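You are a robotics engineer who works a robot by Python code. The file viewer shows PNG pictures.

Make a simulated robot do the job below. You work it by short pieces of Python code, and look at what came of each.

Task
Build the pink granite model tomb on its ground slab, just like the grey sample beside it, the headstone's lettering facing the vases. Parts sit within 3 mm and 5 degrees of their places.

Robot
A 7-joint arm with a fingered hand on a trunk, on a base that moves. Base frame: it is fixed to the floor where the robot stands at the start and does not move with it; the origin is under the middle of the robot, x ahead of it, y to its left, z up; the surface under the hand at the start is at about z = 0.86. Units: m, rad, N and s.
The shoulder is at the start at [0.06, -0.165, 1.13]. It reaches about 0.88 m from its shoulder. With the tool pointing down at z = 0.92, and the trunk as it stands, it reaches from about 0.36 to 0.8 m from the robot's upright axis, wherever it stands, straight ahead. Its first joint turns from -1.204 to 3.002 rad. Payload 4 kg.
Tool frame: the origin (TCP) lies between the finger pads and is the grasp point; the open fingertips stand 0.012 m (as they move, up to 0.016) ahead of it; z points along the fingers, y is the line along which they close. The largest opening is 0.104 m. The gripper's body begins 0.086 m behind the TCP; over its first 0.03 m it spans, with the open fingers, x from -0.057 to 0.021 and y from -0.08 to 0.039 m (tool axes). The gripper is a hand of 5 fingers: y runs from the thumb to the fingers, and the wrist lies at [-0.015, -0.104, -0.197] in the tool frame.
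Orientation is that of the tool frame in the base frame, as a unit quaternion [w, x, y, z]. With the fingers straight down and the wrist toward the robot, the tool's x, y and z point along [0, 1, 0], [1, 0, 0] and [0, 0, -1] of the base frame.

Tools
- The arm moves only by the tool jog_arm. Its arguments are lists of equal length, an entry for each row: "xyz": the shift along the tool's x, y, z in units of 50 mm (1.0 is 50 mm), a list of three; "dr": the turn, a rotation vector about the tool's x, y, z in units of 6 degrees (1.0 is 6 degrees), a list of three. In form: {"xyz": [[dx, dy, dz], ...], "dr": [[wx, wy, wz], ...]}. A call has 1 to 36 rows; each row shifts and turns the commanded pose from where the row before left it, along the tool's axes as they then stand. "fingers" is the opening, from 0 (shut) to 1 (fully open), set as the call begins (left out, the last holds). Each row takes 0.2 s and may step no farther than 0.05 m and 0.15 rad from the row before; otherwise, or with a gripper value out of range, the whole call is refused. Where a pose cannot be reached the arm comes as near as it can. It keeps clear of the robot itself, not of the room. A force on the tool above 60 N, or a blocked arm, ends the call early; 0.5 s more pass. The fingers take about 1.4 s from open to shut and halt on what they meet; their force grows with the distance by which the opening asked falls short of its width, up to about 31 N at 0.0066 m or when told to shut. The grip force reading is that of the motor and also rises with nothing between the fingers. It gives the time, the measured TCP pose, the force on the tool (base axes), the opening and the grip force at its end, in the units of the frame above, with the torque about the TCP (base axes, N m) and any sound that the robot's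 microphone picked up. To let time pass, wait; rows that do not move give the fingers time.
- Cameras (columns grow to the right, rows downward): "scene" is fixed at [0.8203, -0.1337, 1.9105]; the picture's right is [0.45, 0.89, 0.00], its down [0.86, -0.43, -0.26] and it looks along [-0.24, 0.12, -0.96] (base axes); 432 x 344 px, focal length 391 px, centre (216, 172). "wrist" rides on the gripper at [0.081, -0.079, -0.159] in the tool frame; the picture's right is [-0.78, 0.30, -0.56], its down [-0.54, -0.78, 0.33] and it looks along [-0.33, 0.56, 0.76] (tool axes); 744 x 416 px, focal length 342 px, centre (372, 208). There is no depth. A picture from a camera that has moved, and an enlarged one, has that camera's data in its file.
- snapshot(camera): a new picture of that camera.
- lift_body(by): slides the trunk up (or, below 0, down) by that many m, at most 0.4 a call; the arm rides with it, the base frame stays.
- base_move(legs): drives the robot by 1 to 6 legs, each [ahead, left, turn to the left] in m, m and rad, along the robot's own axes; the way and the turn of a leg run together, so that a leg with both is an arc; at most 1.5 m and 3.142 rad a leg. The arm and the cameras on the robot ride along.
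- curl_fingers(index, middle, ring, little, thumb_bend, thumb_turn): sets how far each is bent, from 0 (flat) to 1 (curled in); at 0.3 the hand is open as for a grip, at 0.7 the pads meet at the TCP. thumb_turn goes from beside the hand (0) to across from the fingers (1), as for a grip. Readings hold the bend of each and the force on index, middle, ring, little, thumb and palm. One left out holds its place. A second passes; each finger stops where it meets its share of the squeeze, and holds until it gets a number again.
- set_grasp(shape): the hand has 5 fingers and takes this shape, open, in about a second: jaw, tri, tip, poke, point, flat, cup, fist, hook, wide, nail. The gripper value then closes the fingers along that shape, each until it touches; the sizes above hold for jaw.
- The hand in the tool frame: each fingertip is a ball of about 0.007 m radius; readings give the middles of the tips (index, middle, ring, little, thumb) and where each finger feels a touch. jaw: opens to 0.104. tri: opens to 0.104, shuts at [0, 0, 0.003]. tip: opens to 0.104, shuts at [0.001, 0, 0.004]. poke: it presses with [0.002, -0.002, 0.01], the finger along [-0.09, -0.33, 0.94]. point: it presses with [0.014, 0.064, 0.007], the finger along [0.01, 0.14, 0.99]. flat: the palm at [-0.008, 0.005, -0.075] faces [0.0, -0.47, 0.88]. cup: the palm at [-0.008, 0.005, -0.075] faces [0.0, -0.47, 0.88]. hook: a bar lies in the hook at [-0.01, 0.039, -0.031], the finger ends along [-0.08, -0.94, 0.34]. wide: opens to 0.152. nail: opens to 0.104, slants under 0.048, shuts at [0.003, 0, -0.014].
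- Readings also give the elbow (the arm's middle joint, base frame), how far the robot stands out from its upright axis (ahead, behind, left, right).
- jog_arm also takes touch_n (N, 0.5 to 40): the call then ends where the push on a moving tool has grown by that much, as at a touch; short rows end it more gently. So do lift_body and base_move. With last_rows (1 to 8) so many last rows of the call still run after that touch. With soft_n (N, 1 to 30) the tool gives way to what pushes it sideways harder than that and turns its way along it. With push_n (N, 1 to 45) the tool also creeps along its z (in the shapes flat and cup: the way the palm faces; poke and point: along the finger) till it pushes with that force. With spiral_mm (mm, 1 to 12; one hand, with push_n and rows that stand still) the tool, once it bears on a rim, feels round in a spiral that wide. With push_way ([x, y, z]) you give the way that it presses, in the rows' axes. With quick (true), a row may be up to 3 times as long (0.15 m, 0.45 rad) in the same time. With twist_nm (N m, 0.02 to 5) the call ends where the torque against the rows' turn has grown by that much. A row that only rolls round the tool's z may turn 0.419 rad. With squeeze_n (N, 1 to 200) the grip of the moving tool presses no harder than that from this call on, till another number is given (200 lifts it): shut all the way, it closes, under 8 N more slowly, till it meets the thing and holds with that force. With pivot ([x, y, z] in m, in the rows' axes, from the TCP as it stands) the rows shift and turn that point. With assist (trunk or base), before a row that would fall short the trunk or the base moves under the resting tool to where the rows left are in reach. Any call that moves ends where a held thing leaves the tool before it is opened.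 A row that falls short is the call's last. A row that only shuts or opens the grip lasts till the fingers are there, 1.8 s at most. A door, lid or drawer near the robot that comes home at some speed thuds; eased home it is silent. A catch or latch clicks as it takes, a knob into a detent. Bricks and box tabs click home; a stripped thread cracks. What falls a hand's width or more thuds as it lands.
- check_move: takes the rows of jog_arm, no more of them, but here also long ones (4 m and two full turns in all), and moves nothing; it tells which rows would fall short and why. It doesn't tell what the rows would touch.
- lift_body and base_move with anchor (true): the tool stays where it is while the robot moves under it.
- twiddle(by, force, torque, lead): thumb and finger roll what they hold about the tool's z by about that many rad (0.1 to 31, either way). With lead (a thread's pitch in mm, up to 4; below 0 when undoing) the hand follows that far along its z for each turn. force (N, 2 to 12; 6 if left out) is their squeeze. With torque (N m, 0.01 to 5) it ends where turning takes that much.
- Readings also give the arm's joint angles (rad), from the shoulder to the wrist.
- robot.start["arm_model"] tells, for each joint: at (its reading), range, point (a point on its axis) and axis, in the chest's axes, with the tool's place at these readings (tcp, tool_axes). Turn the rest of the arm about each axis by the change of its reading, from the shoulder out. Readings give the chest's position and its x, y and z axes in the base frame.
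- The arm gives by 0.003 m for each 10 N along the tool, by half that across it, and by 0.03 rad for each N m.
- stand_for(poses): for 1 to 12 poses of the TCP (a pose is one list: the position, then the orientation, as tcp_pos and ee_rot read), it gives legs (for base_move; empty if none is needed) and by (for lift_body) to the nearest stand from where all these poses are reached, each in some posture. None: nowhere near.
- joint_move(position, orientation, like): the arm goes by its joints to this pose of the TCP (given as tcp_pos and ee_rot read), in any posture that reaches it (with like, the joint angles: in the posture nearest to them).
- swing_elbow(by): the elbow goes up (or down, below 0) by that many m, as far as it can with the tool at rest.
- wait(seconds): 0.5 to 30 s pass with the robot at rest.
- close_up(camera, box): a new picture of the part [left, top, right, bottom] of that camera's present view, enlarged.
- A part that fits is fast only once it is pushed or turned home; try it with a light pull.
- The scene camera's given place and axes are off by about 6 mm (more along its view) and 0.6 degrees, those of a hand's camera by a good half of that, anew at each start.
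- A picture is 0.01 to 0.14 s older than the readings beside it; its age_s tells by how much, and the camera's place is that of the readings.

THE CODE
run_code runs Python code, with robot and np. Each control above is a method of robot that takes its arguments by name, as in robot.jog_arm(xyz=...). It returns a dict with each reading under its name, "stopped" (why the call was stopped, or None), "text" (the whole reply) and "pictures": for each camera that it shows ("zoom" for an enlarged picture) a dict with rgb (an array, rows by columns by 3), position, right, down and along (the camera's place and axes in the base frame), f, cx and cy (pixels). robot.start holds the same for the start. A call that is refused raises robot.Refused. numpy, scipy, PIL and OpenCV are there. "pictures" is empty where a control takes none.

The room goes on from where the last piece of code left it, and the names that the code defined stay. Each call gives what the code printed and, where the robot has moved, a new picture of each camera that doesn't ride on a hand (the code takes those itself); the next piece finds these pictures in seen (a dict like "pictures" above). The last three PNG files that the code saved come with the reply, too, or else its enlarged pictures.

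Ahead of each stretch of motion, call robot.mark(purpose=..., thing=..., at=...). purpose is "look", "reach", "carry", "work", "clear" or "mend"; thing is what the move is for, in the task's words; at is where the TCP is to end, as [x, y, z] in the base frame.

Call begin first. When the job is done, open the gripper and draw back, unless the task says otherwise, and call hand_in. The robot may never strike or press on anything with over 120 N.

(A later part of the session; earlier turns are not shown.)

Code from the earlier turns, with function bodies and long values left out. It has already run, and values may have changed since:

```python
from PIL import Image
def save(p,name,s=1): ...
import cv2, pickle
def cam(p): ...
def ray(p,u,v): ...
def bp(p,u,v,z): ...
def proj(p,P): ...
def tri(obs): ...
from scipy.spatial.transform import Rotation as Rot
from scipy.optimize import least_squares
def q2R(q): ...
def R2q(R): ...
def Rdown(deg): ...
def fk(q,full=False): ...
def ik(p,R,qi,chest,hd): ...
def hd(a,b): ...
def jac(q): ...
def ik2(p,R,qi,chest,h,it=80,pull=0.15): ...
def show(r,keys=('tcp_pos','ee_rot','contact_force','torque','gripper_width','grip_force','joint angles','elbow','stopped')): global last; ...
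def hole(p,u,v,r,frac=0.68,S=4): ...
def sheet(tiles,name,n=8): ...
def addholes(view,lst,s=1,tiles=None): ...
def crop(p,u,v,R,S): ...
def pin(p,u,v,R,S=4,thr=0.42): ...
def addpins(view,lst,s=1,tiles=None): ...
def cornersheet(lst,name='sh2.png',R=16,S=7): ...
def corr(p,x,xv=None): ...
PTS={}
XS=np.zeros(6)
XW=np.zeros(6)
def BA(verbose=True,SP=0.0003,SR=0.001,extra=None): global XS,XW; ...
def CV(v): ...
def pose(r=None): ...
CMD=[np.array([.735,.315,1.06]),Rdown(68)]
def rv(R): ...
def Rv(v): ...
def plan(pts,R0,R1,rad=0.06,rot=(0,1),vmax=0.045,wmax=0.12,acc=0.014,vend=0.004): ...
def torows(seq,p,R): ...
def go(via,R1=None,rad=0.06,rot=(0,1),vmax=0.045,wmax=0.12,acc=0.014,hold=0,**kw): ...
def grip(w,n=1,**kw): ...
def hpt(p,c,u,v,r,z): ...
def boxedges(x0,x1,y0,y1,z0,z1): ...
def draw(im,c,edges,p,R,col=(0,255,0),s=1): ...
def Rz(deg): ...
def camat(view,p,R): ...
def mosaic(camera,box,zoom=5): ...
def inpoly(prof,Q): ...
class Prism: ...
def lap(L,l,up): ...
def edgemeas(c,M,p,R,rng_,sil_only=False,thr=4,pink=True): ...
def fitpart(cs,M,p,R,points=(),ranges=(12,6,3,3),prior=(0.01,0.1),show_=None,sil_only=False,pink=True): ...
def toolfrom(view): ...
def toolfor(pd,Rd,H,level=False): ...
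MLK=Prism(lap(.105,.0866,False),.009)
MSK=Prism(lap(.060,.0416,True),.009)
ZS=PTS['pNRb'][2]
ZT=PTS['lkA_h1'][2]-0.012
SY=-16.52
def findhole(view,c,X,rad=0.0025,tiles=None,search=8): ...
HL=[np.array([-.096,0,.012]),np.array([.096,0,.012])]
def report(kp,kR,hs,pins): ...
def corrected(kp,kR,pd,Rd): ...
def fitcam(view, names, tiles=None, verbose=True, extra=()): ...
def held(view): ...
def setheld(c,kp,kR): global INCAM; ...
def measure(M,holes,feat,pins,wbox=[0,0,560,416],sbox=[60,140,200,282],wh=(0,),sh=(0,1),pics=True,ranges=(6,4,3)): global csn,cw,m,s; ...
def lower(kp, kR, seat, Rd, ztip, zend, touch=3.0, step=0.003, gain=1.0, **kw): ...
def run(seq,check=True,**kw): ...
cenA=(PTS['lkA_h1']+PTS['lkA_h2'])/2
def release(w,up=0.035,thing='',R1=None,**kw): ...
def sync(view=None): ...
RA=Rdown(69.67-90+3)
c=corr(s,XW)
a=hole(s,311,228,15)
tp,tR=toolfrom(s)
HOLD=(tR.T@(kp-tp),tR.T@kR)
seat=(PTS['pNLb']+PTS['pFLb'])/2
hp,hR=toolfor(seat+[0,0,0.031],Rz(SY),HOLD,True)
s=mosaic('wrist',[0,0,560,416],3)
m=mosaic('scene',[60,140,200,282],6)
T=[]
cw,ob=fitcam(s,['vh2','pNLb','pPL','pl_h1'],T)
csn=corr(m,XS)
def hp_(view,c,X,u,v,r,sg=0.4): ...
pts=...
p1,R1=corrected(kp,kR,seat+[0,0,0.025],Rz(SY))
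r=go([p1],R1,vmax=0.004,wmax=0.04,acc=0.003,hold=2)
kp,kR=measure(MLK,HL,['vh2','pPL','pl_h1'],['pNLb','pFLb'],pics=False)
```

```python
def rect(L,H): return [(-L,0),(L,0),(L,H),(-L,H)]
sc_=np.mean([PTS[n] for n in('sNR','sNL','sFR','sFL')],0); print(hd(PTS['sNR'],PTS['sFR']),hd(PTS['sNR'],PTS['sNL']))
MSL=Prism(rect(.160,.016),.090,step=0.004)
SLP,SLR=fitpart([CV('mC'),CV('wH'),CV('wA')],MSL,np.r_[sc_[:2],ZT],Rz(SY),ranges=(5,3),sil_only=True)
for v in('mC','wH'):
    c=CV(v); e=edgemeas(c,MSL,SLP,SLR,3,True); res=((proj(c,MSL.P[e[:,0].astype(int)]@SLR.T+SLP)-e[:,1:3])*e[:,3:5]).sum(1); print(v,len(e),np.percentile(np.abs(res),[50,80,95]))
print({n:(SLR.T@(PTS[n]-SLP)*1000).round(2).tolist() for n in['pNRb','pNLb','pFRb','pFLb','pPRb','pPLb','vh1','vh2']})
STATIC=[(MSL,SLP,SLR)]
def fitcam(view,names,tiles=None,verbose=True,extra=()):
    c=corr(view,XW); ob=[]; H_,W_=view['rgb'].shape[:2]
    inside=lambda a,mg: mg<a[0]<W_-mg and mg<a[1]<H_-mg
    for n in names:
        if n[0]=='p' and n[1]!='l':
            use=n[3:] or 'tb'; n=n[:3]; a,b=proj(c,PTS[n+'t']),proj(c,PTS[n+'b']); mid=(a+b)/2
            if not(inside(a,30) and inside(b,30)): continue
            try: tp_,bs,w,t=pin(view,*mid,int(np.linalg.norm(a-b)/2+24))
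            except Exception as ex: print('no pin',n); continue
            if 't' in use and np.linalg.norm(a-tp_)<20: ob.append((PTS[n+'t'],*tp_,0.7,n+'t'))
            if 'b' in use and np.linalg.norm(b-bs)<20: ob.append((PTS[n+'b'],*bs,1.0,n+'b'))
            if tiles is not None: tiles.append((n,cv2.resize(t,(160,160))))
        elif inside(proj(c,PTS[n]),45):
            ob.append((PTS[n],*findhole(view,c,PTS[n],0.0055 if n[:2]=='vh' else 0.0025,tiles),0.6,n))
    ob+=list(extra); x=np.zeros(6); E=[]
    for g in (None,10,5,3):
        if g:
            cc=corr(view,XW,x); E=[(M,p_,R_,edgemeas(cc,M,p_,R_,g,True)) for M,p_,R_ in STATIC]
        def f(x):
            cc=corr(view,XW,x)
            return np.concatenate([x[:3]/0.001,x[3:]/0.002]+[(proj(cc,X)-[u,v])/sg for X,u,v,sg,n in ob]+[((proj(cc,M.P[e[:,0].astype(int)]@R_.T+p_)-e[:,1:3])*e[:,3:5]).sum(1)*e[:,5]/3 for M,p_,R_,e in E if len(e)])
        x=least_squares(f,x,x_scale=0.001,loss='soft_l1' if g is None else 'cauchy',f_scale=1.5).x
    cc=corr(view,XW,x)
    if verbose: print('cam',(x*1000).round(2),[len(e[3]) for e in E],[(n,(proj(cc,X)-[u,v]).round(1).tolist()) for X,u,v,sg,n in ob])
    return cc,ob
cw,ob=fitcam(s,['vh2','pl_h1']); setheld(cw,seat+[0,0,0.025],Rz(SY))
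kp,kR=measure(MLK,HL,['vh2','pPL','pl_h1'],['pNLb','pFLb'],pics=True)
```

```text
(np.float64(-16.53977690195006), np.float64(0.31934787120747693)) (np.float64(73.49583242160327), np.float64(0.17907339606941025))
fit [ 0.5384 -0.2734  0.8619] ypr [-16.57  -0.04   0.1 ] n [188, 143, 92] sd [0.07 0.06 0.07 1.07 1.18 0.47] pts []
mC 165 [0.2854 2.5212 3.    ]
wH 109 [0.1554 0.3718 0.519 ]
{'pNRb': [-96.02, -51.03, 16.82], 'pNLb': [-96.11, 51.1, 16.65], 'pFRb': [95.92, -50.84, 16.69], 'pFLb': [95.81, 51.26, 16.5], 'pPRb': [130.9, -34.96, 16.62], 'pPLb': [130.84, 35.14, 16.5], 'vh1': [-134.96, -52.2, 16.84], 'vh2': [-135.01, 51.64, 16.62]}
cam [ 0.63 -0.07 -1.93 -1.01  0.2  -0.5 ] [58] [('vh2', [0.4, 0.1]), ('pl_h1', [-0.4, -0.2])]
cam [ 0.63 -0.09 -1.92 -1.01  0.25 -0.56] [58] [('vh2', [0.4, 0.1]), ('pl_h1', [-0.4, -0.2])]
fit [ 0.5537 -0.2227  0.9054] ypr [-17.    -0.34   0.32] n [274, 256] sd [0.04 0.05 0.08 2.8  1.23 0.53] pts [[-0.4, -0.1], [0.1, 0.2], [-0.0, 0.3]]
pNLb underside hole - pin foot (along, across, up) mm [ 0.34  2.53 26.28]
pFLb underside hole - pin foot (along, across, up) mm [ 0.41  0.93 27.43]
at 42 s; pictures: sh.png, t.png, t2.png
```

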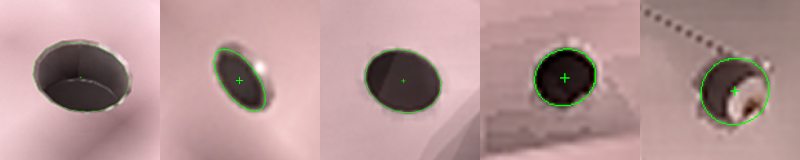

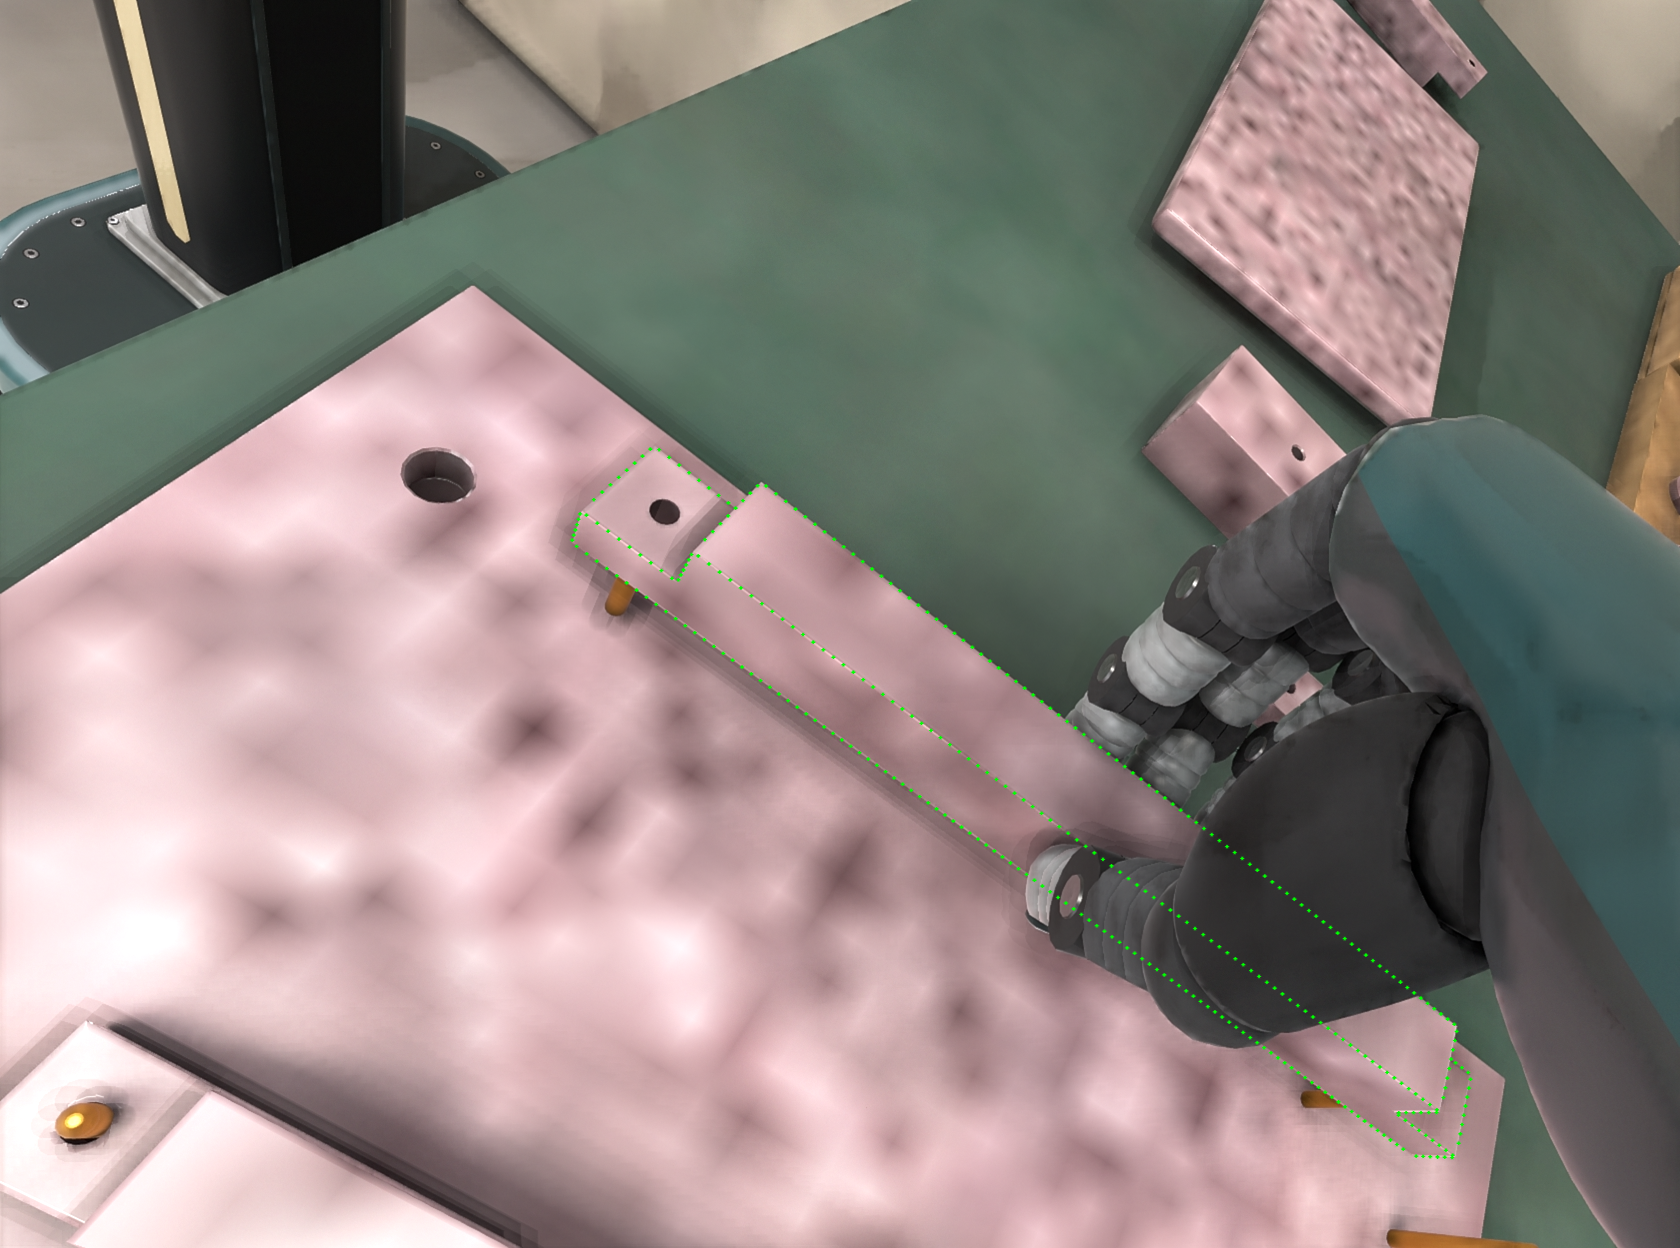

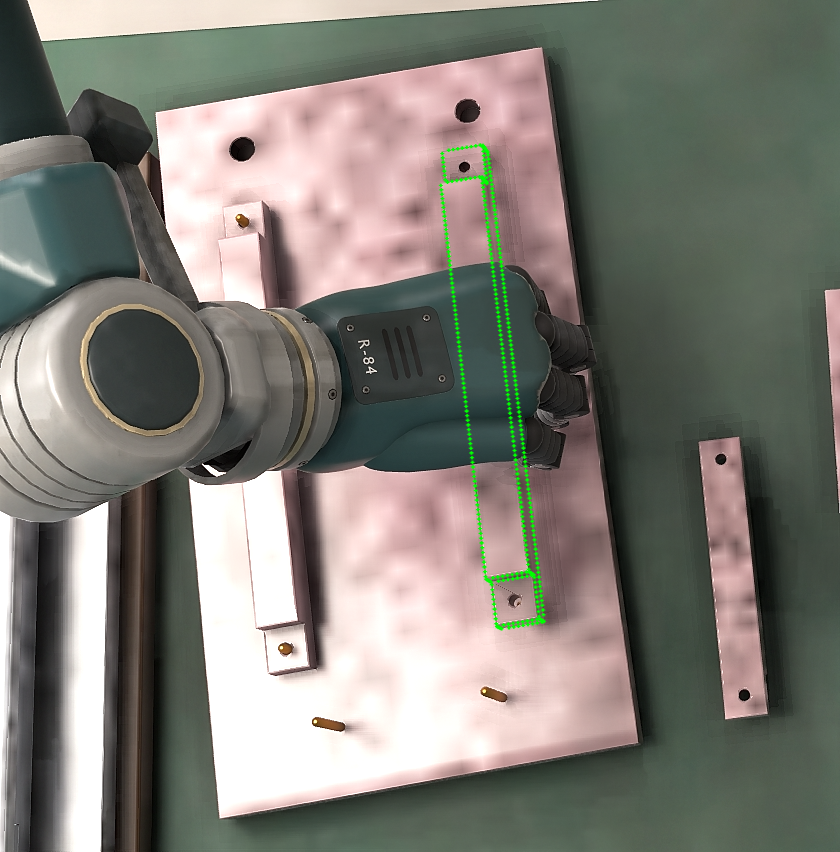

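```python
def lower(kp,kR,seat,Rd,ztip,zend,touch=6.0,step=0.003,gain=1.0,settle=1,**kw):
    Rd2=Rv(rv(Rd@kR.T)*gain)@kR; pd=np.r_[kp[:2]+gain*(seat[:2]-kp[:2]),seat[2]+ztip]
    p1,R1=corrected(kp,kR,pd,Rd2)
    n=int(np.ceil((ztip-zend)/step)); seq=[(p1,R1)]+[(p1-np.array([0,0,0.0008]),R1)]*settle+[(p1-np.array([0,0,(ztip-zend)*(i+1)/n]),R1) for i in range(n)]
    return run(seq,touch_n=touch,**kw)
r=lower(kp,kR,seat,Rz(SY),0.0245,-0.0015,gain=0.95)
kp,kR=measure(MLK,HL,['vh2','pPL','pl_h1'],['pNLb','pFLb'],wh=(),sh=(),pics=False); save(m,'t2.png')
```

```text
tcp_pos [0.5498, -0.2219, 0.8968]; ee_rot [-0.016, 0.079, 0.997, 0.01]; contact_force [-1.5, 0.0, 3.5]; torque [0.01, -0.02, 0.01]; gripper_width 0.008; grip_force 17.8; joint angles [1.129, 1.103, -1.353, 1.391, 2.079, -1.405, -1.648]; elbow [0.2462, -0.2691, 1.1632]; stopped None; 
rows 11 t 45.0 err mm [ 1.  -0.7  3.2] mrad [-2.9 -0.5 -1.3] mean None
cam [-0.07  0.24 -0.36  0.1   0.32  0.9 ] [67] [('vh2', [0.4, 0.3]), ('pl_h1', [-0.1, -0.3])]
fit [ 0.5525 -0.2242  0.8786] ypr [-16.65   0.07   0.34] n [261, 259] sd [0.05 0.06 0.08 3.17 1.38 0.58] pts []
pNLb underside hole - pin foot (along, across, up) mm [-0.32  0.23  0.12]
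pFLb underside hole - pin foot (along, across, up) mm [-0.24 -0.2  -0.1 ]
at 45 s; pictures: scene, sh.png, t2.png
```

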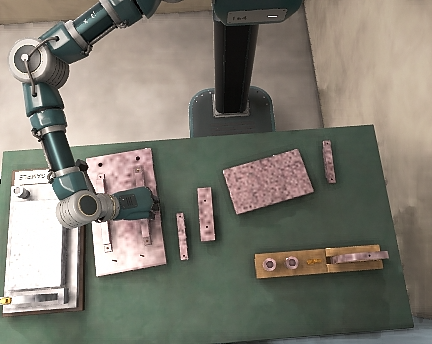

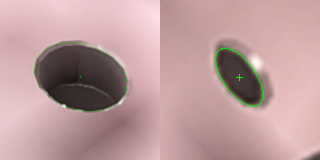

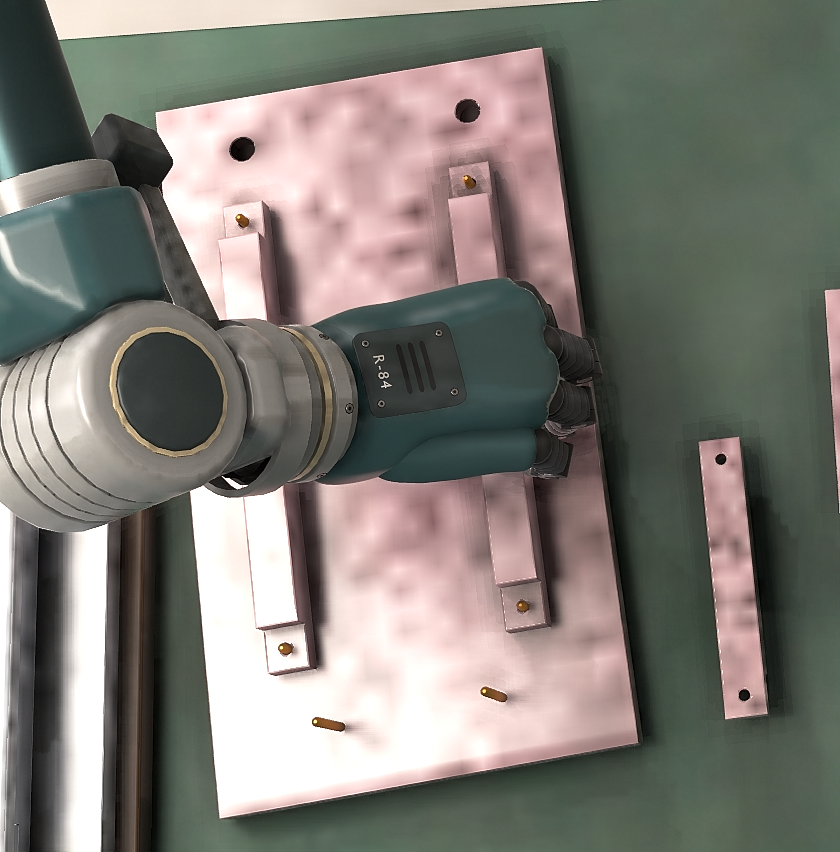

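```python
STATIC+=[(MLK,np.r_[((PTS['pNRb']+PTS['pFRb'])/2)[:2],ZS],Rz(SY))][:0]
robot.mark(purpose='clear',thing='second long kerb',at=(CMD[0]+[0,0,0.03]).tolist())
r=robot.set_grasp(shape='tri'); print(r['text']); last=r
```

```text
time_s: 45.9
tcp_pos: [0.5496, -0.2239, 0.8939]
ee_rot: [-0.018, 0.078, 0.997, 0.01]
contact_force: [0.5, -0.6, -0.2]
torque: [-0.02, 0.0, 0.02]
gripper_width: 0.1008
grip_force: 0.1
shape: tri
bend: [0.32, 0.32, 0.94, 0.94, 0.31, 0.98]
finger forces: [0.0, 0.1, 0.1, 0.0, 0.1, 0.0]
fingertips: [[0.0074, 0.0563, 0.0038], [-0.0089, 0.0569, 0.004], [-0.0247, -0.0068, -0.0528], [-0.0358, -0.007, -0.0576], [-0.0005, -0.0564, 0.0019]]
joint angles: [1.127, 1.101, -1.354, 1.386, 2.079, -1.405, -1.653]
elbow: [0.2467, -0.2696, 1.1621]
trunk travel left (down, up): [-0.726, 0.184]
robot x, y, heading: [0.2277, 0.2376, -0.397]
stands out: [0.57, 0.24, 0.24, 0.53]
chest position: [0.2246, 0.2291, 1.2328]
chest axes: [[0.9213, -0.3887, -0.0022], [0.3887, 0.9213, 0.0041], [0.0005, -0.0047, 1.0]]
at 46 s; pictures: scene
```

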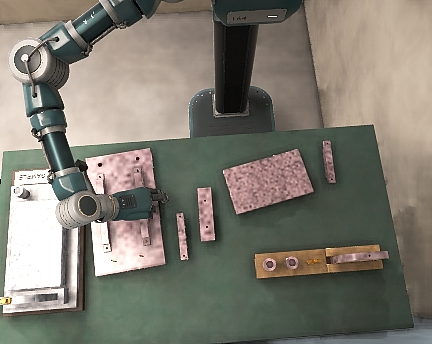

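```python
sync()
c1=(PTS['sk1_h1']+PTS['sk1_h2'])/2; y1=hd(PTS['sk1_h1'],PTS['sk1_h2'])[0]; Rg=Rdown(y1+90); tgt=c1+0.001*Rg[:,0]; tgt[2]=ZT+0.0175
robot.mark(purpose='reach',thing='short kerb',at=tgt.tolist())
r=go([CMD[0]+[0,0,0.06],tgt+[0,0,0.075],tgt],Rg,rad=[0.04,0.045],rot=(0.2,0.75),acc=0.011,fingers=0.38)
s=mosaic('wrist',[100,100,520,416],3); c=corr(s,XW); im=s['rgb'].copy()
draw(im,c,MSK.edges,np.r_[c1[:2],ZT],Rz(y1)); Image.fromarray(im).save('t.png'); print(r['fingertips'])
```

```text
tcp_pos [0.669, -0.1637, 0.8808]; ee_rot [0.001, 0.169, 0.986, 0.002]; contact_force [-1.1, -0.6, 1.3]; torque [0.04, -0.01, 0.0]; gripper_width 0.0394; grip_force 0.0; joint angles [1.173, 0.827, -1.368, 1.239, 1.995, -1.222, -1.401]; elbow [0.3351, -0.2463, 1.1413]; stopped None; 
rows 9 t 48.2 err mm [-2.   2.2  0.8] mrad [ 3.6 -2.6  0.7] mean None
[[0.0078, 0.0274, 0.0038], [-0.0086, 0.0255, 0.0042], [-0.0246, -0.007, -0.0552], [-0.0364, -0.008, -0.0612], [-0.0004, -0.0284, 0.0042]]
at 48 s; pictures: scene, t.png
```

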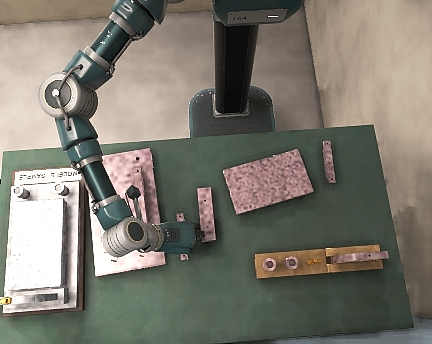

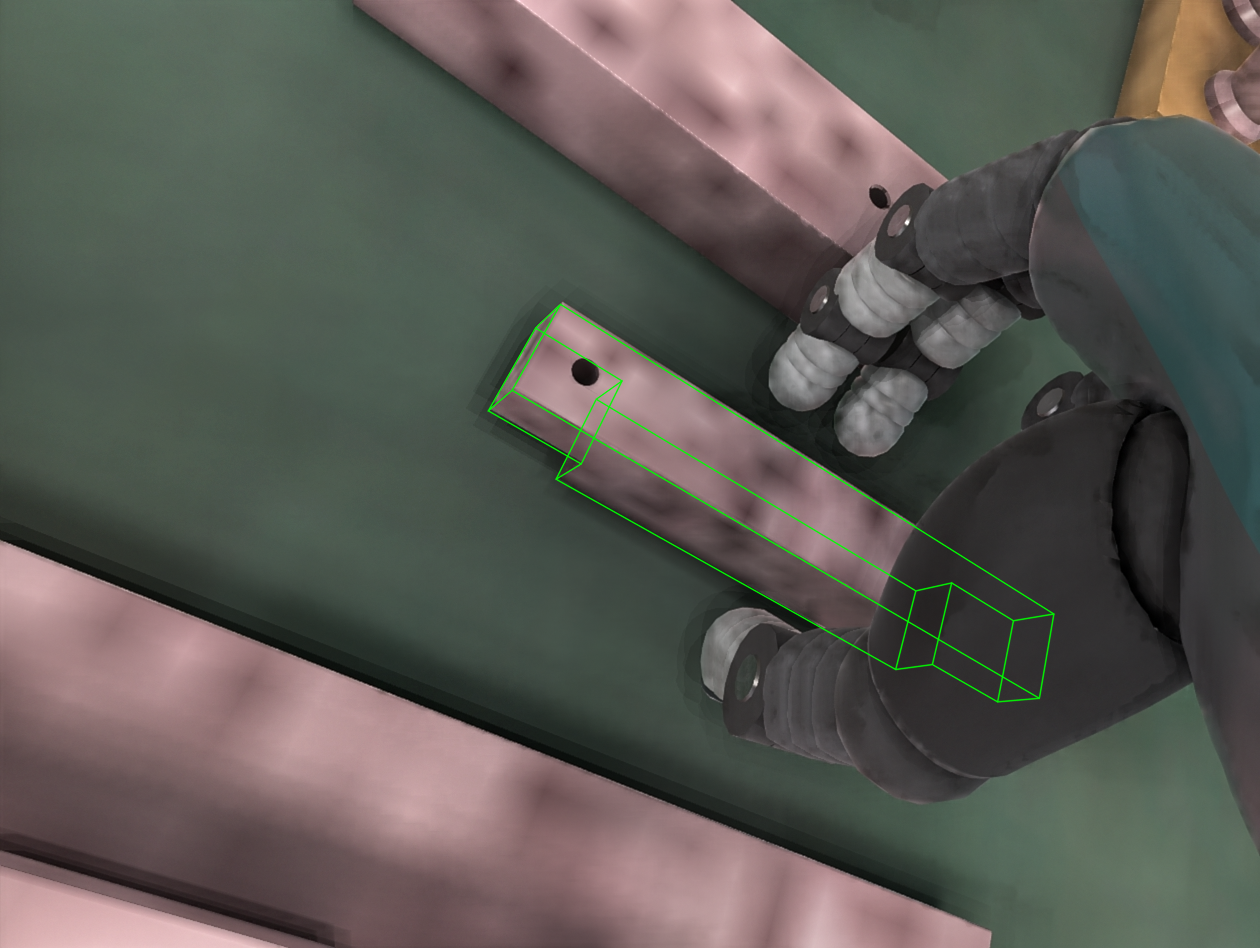

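```python
sync(s)
r=run([(tgt,Rg)]*5,fingers=0.0,squeeze_n=15); print(r['finger forces'],r['fingertips'])
HS=[np.array([-.051,0,.024]),np.array([.051,0,.024])]
s=mosaic('wrist',[100,100,520,416],3); c=corr(s,XW)
kp,kR=np.r_[c1[:2],ZT],Rz(y1)
kp,kR=fitpart([c],MSK,kp,kR,points=[(c,HS[0],*findhole(s,c,kp+kR@HS[0],search=15),0.4)],ranges=(20,12,6,3,3),prior=(0.003,0.03),show_=['t.png'])
setheld(c,kp,kR); tp,tR=toolfrom(s); HOLD=(tR.T@(kp-tp),tR.T@kR); print(HOLD)
```

```text
tcp_pos [0.6726, -0.1668, 0.8796]; ee_rot [0.001, 0.17, 0.985, 0.001]; contact_force [-0.3, 0.1, -0.1]; torque [0.03, -0.01, -0.01]; gripper_width 0.0147; grip_force 14.6; joint angles [1.171, 0.82, -1.368, 1.223, 1.995, -1.223, -1.41]; elbow [0.3372, -0.2489, 1.1406]; stopped None; 
rows 5 t 49.7 err mm [ 1.6 -0.9 -0.4] mrad [ 1.6 -2.3 -1.6] mean [0.23, 0.02, 0.29]
[6.1, 6.1, 0.1, 0.0, 12.2, 0.0] [[0.008, 0.0126, 0.0033], [-0.0097, 0.0124, 0.004], [-0.0244, -0.0069, -0.0572], [-0.0354, -0.0078, -0.0638], [-0.0008, -0.0146, 0.0036]]
fit [ 0.6725 -0.1681  0.8625] ypr [-19.96  -0.05   0.11] n [127] sd [0.18 0.27 0.59 5.92 6.38 3.8 ] pts [[-0.1, 0.2]]
(array([ 0.0002, -0.0008,  0.0157]), array([[-1.    , -0.0097, -0.0014],
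       [-0.0097,  1.    ,  0.0002],
       [ 0.0013,  0.0002, -1.    ]]))
at 50 s; pictures: scene, t.png
```

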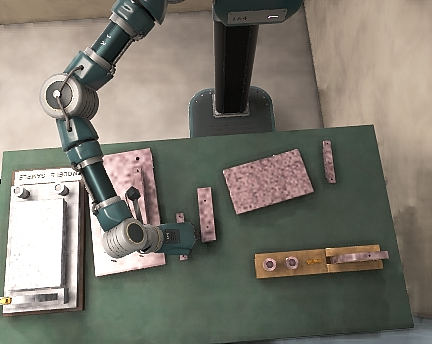

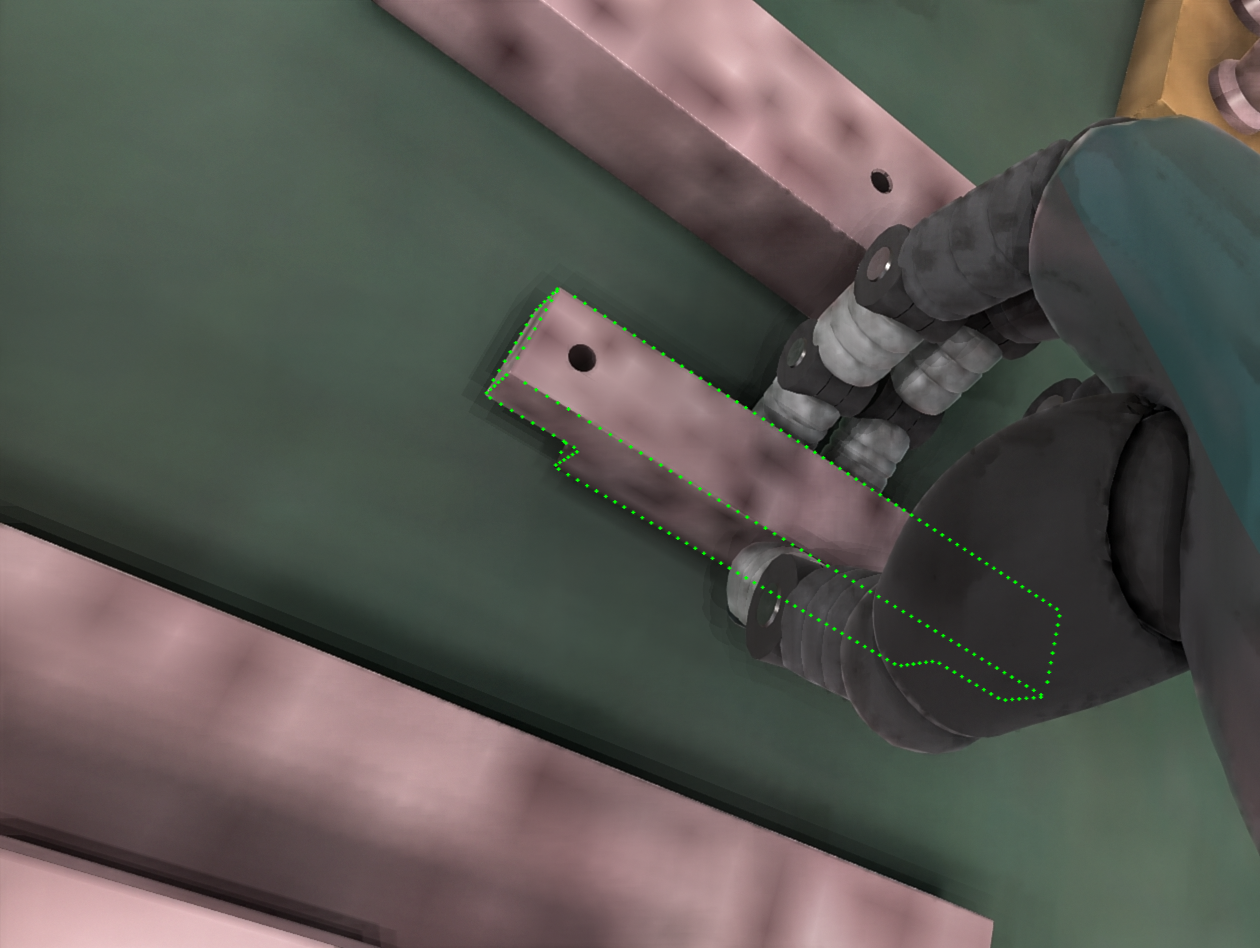

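```python
seat=(PTS['pFRb']+PTS['pFLb'])/2; RS=Rz(SY-90)
hp,hR=toolfor(seat+[0,0,0.029],RS,HOLD,True); print(hp)
robot.mark(purpose='carry',thing='short kerb',at=(hp-[0,0,0.029]).tolist())
r=go([np.r_[CMD[0][:2],0.962],np.r_[hp[:2],0.962],hp],hR,rad=[0.035,0.025],rot=(0.15,0.85),acc=0.011,hold=2)
print(r['finger forces'],r['fingertips'])
kp,kR=measure(MSK,HS,['pPL'],['pFLb','pFRb'],sbox=[80,200,180,282],pics=True)
```

```text
[ 0.631  -0.3009  0.9233]
tcp_pos [0.6303, -0.3013, 0.9233]; ee_rot [0.0, 0.797, 0.604, -0.003]; contact_force [0.5, 0.2, -0.9]; torque [-0.02, -0.01, 0.01]; gripper_width 0.014; grip_force 15.1; joint angles [1.244, 1.222, -1.477, 1.665, 1.148, -0.773, 0.471]; elbow [0.2139, -0.2746, 1.1901]; stopped None; 
rows 20 t 54.0 err mm [-0.7 -0.4  0. ] mrad [-3.6  4.8  4.8] mean [-0.15, 0.19, -1.1]
[7.0, 6.5, 0.2, 0.0, 13.5, 0.0] [[0.008, 0.0126, 0.0033], [-0.0094, 0.0118, 0.004], [-0.0253, -0.005, -0.0652], [-0.0372, -0.0054, -0.0699], [-0.0008, -0.0146, 0.0036]]
cam [ 0.41  1.65 -0.63 -0.2  -1.56  2.  ] [81] [('pPLt', [-0.8, 0.5])]
fit [ 0.6283 -0.296   0.901 ] ypr [-108.91    5.17   -4.62] n [78, 106] sd [0.24 0.21 0.37 8.45 8.39 4.62] pts [[0.3, -0.1], [4.8, 0.3], [-2.0, 3.5]]
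pFLb underside hole - pin foot (along, across, up) mm [-1.12  3.45 27.06]
pFRb underside hole - pin foot (along, across, up) mm [-5.38  4.06 17.87]
at 54 s; pictures: scene, sh.png, t.png, t2.png
```

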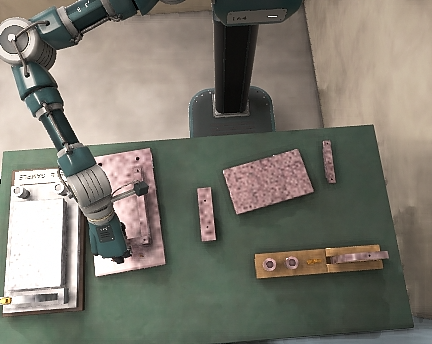

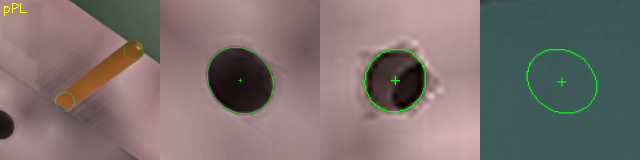

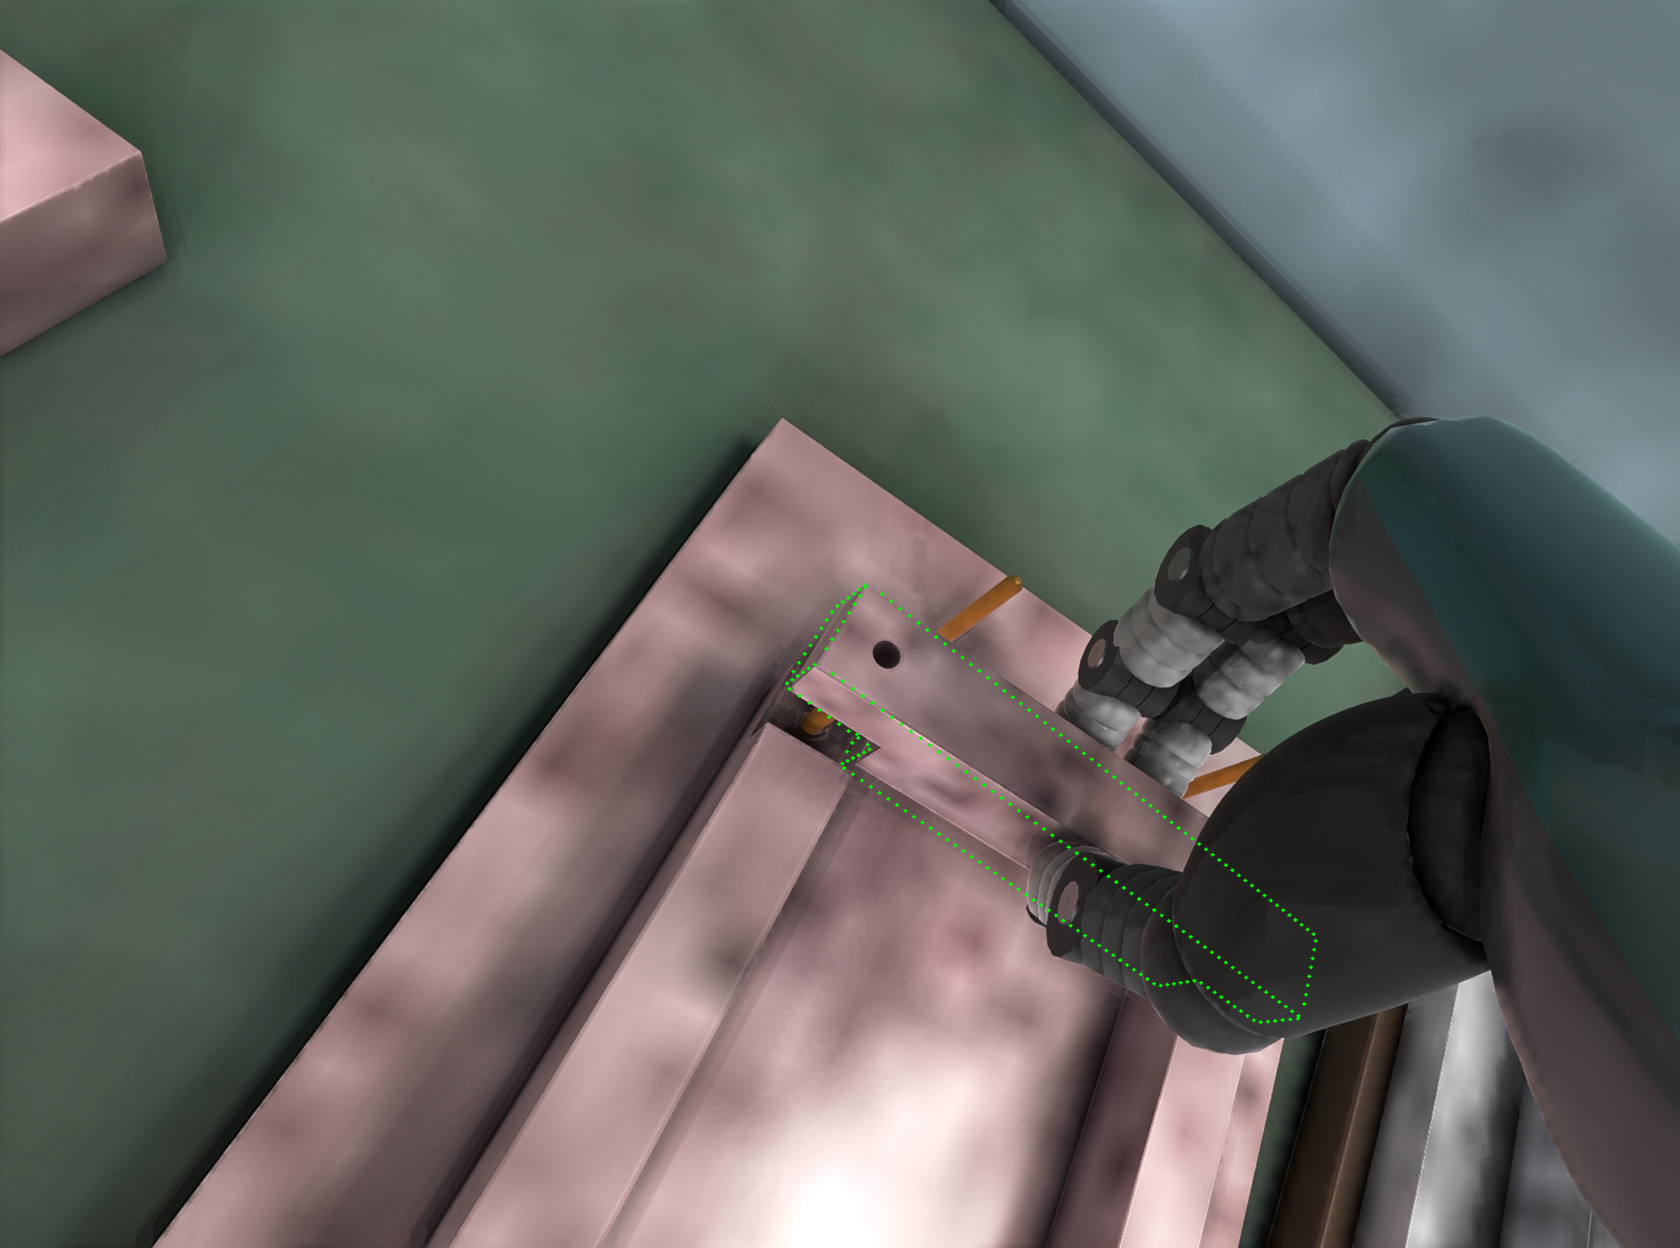

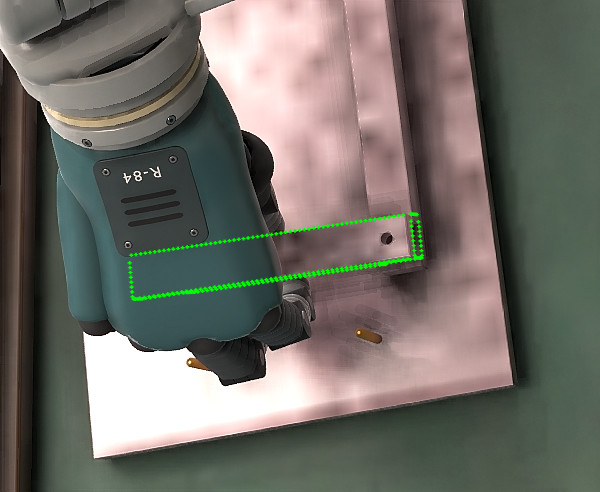

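```python
MPL=Prism(rect(.070,.030),.018); cpl=(PTS['pl_h1']+PTS['pl_h2'])/2; ypl=hd(PTS['pl_h1'],PTS['pl_h2'])[0]
HP=[np.array([-.035,0,.030]),np.array([.035,0,.030])]
PLP,PLR=fitpart([CV('mC'),CV('wA'),CV('wH')],MPL,np.r_[cpl[:2],ZT],Rz(ypl),ranges=(5,3),sil_only=True,prior=(0.001,0.003))
def measure(M,holes,feat,pins,wbox=[0,0,560,416],sbox=[60,140,200,282],wh=(0,),sh=(0,1),pics=True,ranges=(6,4,3),prior=(0.01,0.1),new=True,extra=None):
    global s,m,cw,csn
    if new: s=mosaic('wrist',wbox,3); m=mosaic('scene',sbox,6)
    T=[]
    cw,ob=fitcam(s,feat,T); csn=corr(m,XS)
    Rc_=np.stack([cw['right'],cw['down'],cw['along']],1); kp,kR=cw['position']+Rc_@INCAM[0],Rc_@INCAM[1]
    pts=[(cw,holes[i],*findhole(s,cw,kp+kR@holes[i],tiles=T),0.4) for i in wh]+[(csn,holes[i],*findhole(m,csn,kp+kR@holes[i],tiles=T),0.4) for i in sh]
    if extra: pts+=extra()
    if T: sheet(T,'sh.png')
    kp,kR=fitpart([cw,csn],M,kp,kR,points=pts,ranges=ranges,prior=prior,show_=['t.png','t2.png'] if pics else None)
    report(kp,kR,holes,pins); return kp,kR
STATIC=[(MSL,SLP,SLR),(MPL,PLP,PLR)]
tp,tR=toolfrom(s); setheld(corr(s,XW),tp+tR@HOLD[0],tR@HOLD[1])
kp,kR=measure(MSK,HS,['pPLt'],['pFLb','pFRb'],sh=(0,),new=False,prior=(0.003,0.03))
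Image.open('t.png').crop((650,450,1400,1050)).resize((1500,1200),Image.LANCZOS).save('t.png')
```

```text
fit [ 0.6488 -0.0853  0.862 ] ypr [-22.05   0.19   0.02] n [165, 200, 156] sd [0.07 0.06 0.08 2.27 1.93 0.77] pts []
cam [ 0.52  1.44 -0.62  1.78 -0.92  0.27] [79, 10] [('pPLt', [-2.1, 0.7])]
fit [ 0.6299 -0.299   0.9063] ypr [-107.38    0.19   -1.32] n [130, 100] sd [0.16 0.12 0.24 5.58 4.28 3.2 ] pts [[0.1, -0.1], [4.4, -0.5]]
pFLb underside hole - pin foot (along, across, up) mm [-0.08  1.33 27.93]
pFRb underside hole - pin foot (along, across, up) mm [-1.62  1.45 27.59]
at 54 s; pictures: sh.png, t2.png, t.png
```

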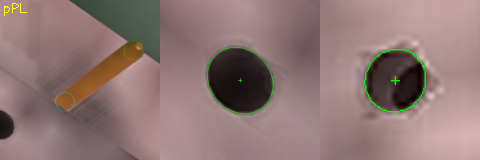

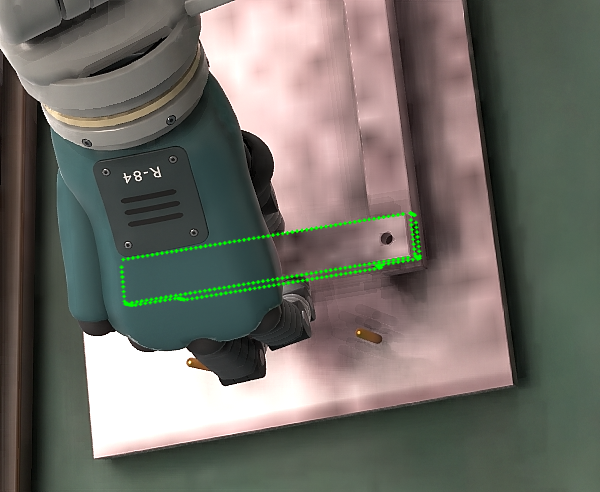

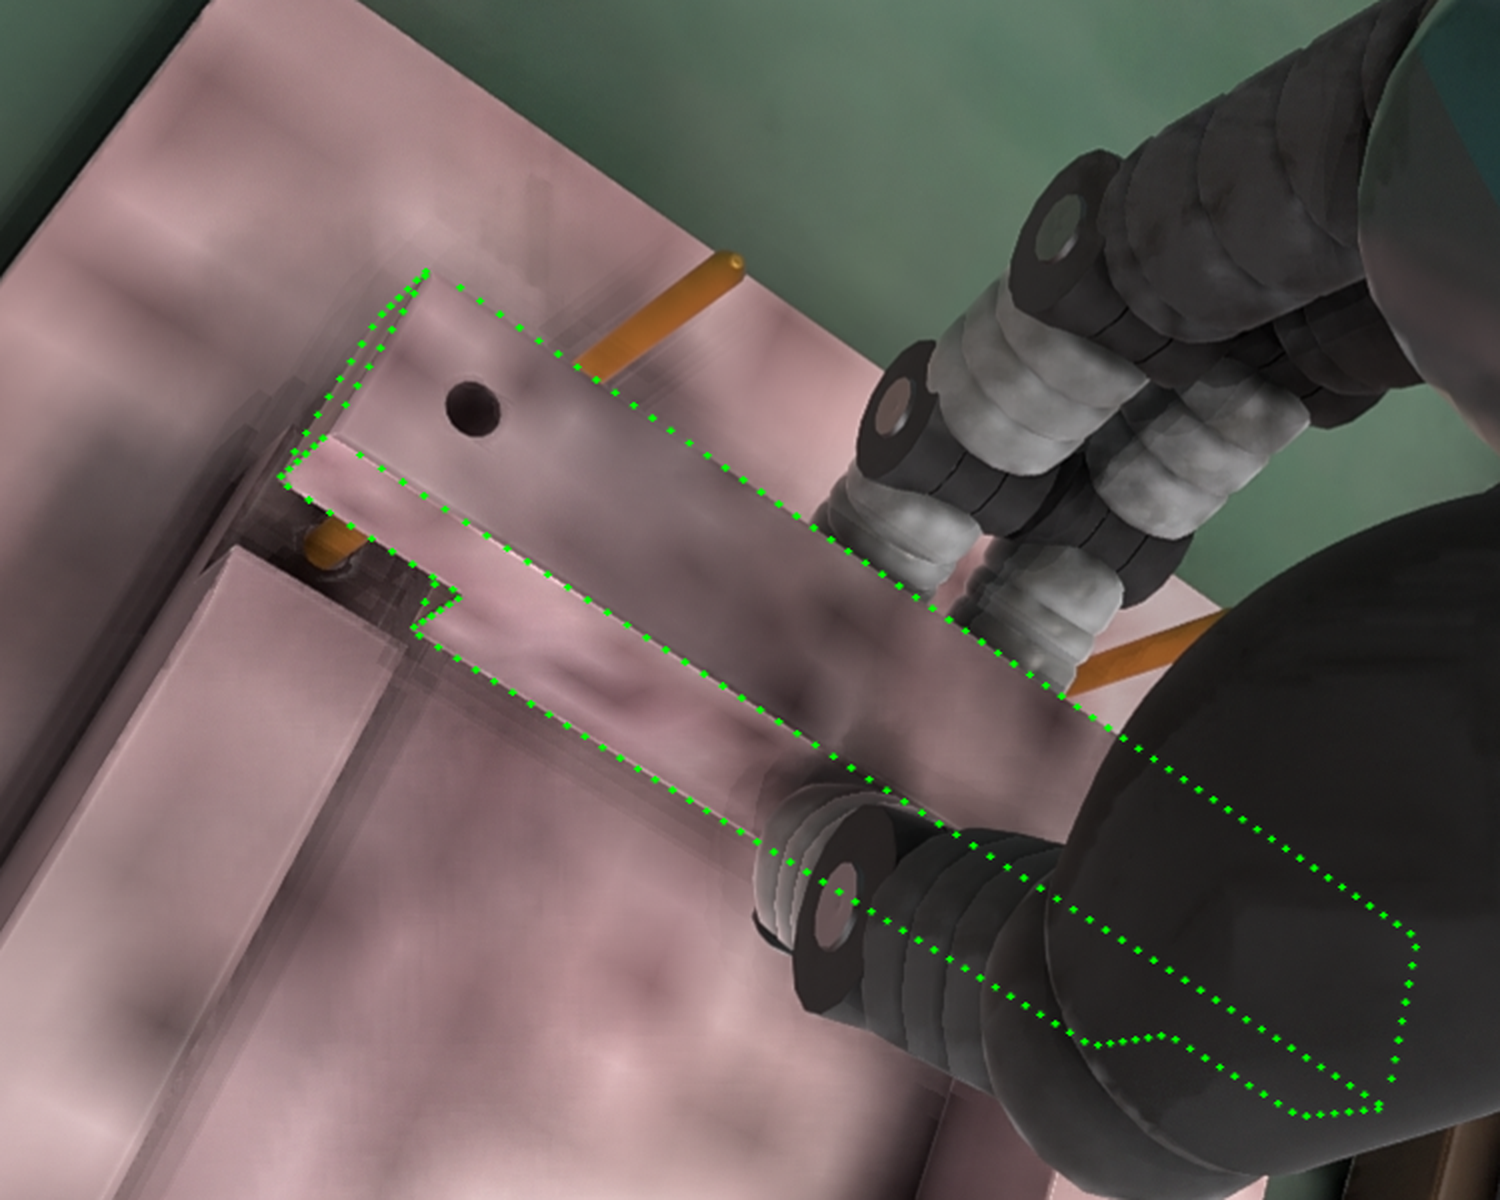

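```python
LKR=(MLK,np.array([0.5233,-0.3222,ZS]),Rz(-16.44)); LKL=(MLK,np.array([0.5525,-0.2242,ZS]),Rz(-16.65))
def occluded(c,X,solids):
    o=np.zeros(len(X),bool)
    for M,p_,R_ in solids:
        P=(X-p_)@R_; d=(c['position']-p_)@R_-P; d/=np.linalg.norm(d,axis=1)[:,None]
        for t in np.arange(0.0015,0.16,0.0015):
            Q=P+d*t; k=np.abs(Q[:,1])<M.hw+0.0004
            if k.any(): o[k]|=inpoly(M.prof,Q[k][:,[0,2]])
    return o
def edges2(c,M,p,R,g,others,pink=True):
    e=edgemeas(c,M,p,R,g,False,pink=pink)
    if len(e): e=e[~occluded(c,M.P[e[:,0].astype(int)]@R.T+p,others)]
    return e
def joint(s,m,M,kp,kR,statics,feat=(),holes=(),wh=(),sh=(),ranges=(8,5,3,3),prior=(0.004,0.04),pic=None,extra=(),pink=True,x0=None):
    csn=corr(m,XS); T=[]
    cw,ob=fitcam(s,feat,T,verbose=False)
    c0=corr(s,XW); Rc0=np.stack([c0['right'],c0['down'],c0['along']],1); rel=(Rc0.T@(kp-c0['position']),Rc0.T@kR)
    def unpack(x):
        c=corr(s,XW,x[:6]); Rc_=np.stack([c['right'],c['down'],c['along']],1)
        return c,c['position']+Rc_@(rel[0]+x[6:9]),Rc_@Rv(x[9:])@rel[1]
    Rcw=np.stack([cw['right'],cw['down'],cw['along']],1); p_,R_=cw['position']+Rcw@rel[0],Rcw@rel[1]
    pts=[('w',holes[i],*findhole(s,cw,p_+R_@holes[i],tiles=T),0.4) for i in wh]+[('s',holes[i],*findhole(m,csn,p_+R_@holes[i],tiles=T),0.4) for i in sh]+list(extra)
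    if T: sheet(T,'sh.png')
    x=np.zeros(12); sm=cv2.GaussianBlur(s['rgb'].astype(np.float32),(0,0),0.9)
    er=lambda c,M_,p,R,e: ((proj(c,M_.P[e[:,0].astype(int)]@R.T+p)-e[:,1:3])*e[:,3:5]).sum(1)
    for g in (None,)+tuple(ranges):
        c,p,R=unpack(x); c['sm']=sm; ES=[];EW=ESn=np.zeros((0,6))
        if g:
            ES=[(a,b,d,edges2(c,a,b,d,g,[t for t in statics if t[1] is not b]+[(M,p,R)])) for a,b,d in statics]
            EW=edges2(c,M,p,R,g,statics,pink); ESn=edges2(csn,M,p,R,min(g,4),statics,pink)
        def f(x):
            c,p,R=unpack(x); res=[x[:3]/0.001,x[3:6]/0.002,x[6:9]/prior[0],x[9:]/prior[1]]
            res+=[(proj(c,X)-[u,v])/(sg*(2 if n[-1]=='t' else 1)) for X,u,v,sg,n in ob]
            res+=[(proj(c if w=='w' else csn,p+R@np.array(X))-[u,v])/sg for w,X,u,v,sg in pts]
            res+=[er(c,a,b,d,e)*e[:,5]/2.5 for a,b,d,e in ES if len(e)]
            if len(EW): res.append(er(c,M,p,R,EW)*EW[:,5]/1.5)
            if len(ESn): res.append(er(csn,M,p,R,ESn)*ESn[:,5]/2)
            return np.concatenate(res)
        sol=least_squares(f,x,x_scale=0.001,loss='linear' if g is None else 'cauchy',f_scale=1.2); x=sol.x
    c,p,R=unpack(x); sd=np.sqrt(np.diag(np.linalg.inv(sol.jac.T@sol.jac)))
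    print('cam',(x[:6]*1000).round(2),'sd',(sd[:6]*1000).round(2),'inhand',(x[6:]*1000).round(1),'sd',(sd[6:]*1000).round(1))
    print(' static',[(len(e),float(np.median(np.abs(er(c,a,b,d,e))).round(2))) for a,b,d,e in ES if len(e)],'part',len(EW),len(ESn),[(n,(proj(c,X)-[u,v]).round(1).tolist()) for X,u,v,sg,n in ob],[(w,(proj(c if w=='w' else csn,p+R@np.array(X))-[u,v]).round(1).tolist()) for w,X,u,v,sg in pts])
    print(' part',p,Rot.from_matrix(R).as_euler('ZYX',degrees=True).round(2))
    if pic:
        im=s['rgb'].copy()
        for a,b,d,col in [(a,b,d,(0,255,255)) for a,b,d in statics]+[(M,p,R,(0,255,0))]:
            v,_=a.vis(d.T@(c['position']-b)); X=a.P[v]@d.T+b; X=X[~occluded(c,X,[t for t in list(statics)+[(M,p,R)] if t[1] is not b])]
            X=X[(X-c['position'])@c['along']>0.02]
            for q in proj(c,X):
                if abs(q).max()<4000: cv2.circle(im,tuple(np.round(q*16).astype(int)),18,col,-1,cv2.LINE_AA,4)
        I=Image.fromarray(im)
        if pic is not True: I=I.crop(pic); k=1400/I.width; I=I.resize((1400,int(I.height*k)),Image.LANCZOS)
        I.save('t.png')
    setheld(c,p,R); return p,R,c
kp,kR,cw=joint(s,m,MSK,*held(s),[(MSL,SLP,SLR),(MPL,PLP,PLR),LKR,LKL],['pPLt'],HS,(0,),(0,),pic=True)
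report(kp,kR,HS,['pFLb','pFRb'])
```

```text
cam [ 0.21  1.7  -0.43  0.35 -2.79 -0.73] sd [0.25 0.08 0.16 1.24 2.43 0.77] inhand [ -0.3   0.7   0.3 -28.6 -12.    9.9] sd [0.2 0.1 0.5 4.8 6.4 2.6]
 static [(79, 0.33), (11, 1.35), (65, 0.38), (157, 0.5)] part 130 107 [('pPLt', [-1.6, 0.3])] [('w', [0.0, -0.1]), ('s', [4.7, -0.6])]
 part [ 0.6298 -0.2989  0.906 ] [-107.37    0.15   -1.43]
pFLb underside hole - pin foot (along, across, up) mm [-0.17  1.4  27.54]
pFRb underside hole - pin foot (along, across, up) mm [-1.71  1.51 27.27]
at 54 s; pictures: sh.png, t.png
```

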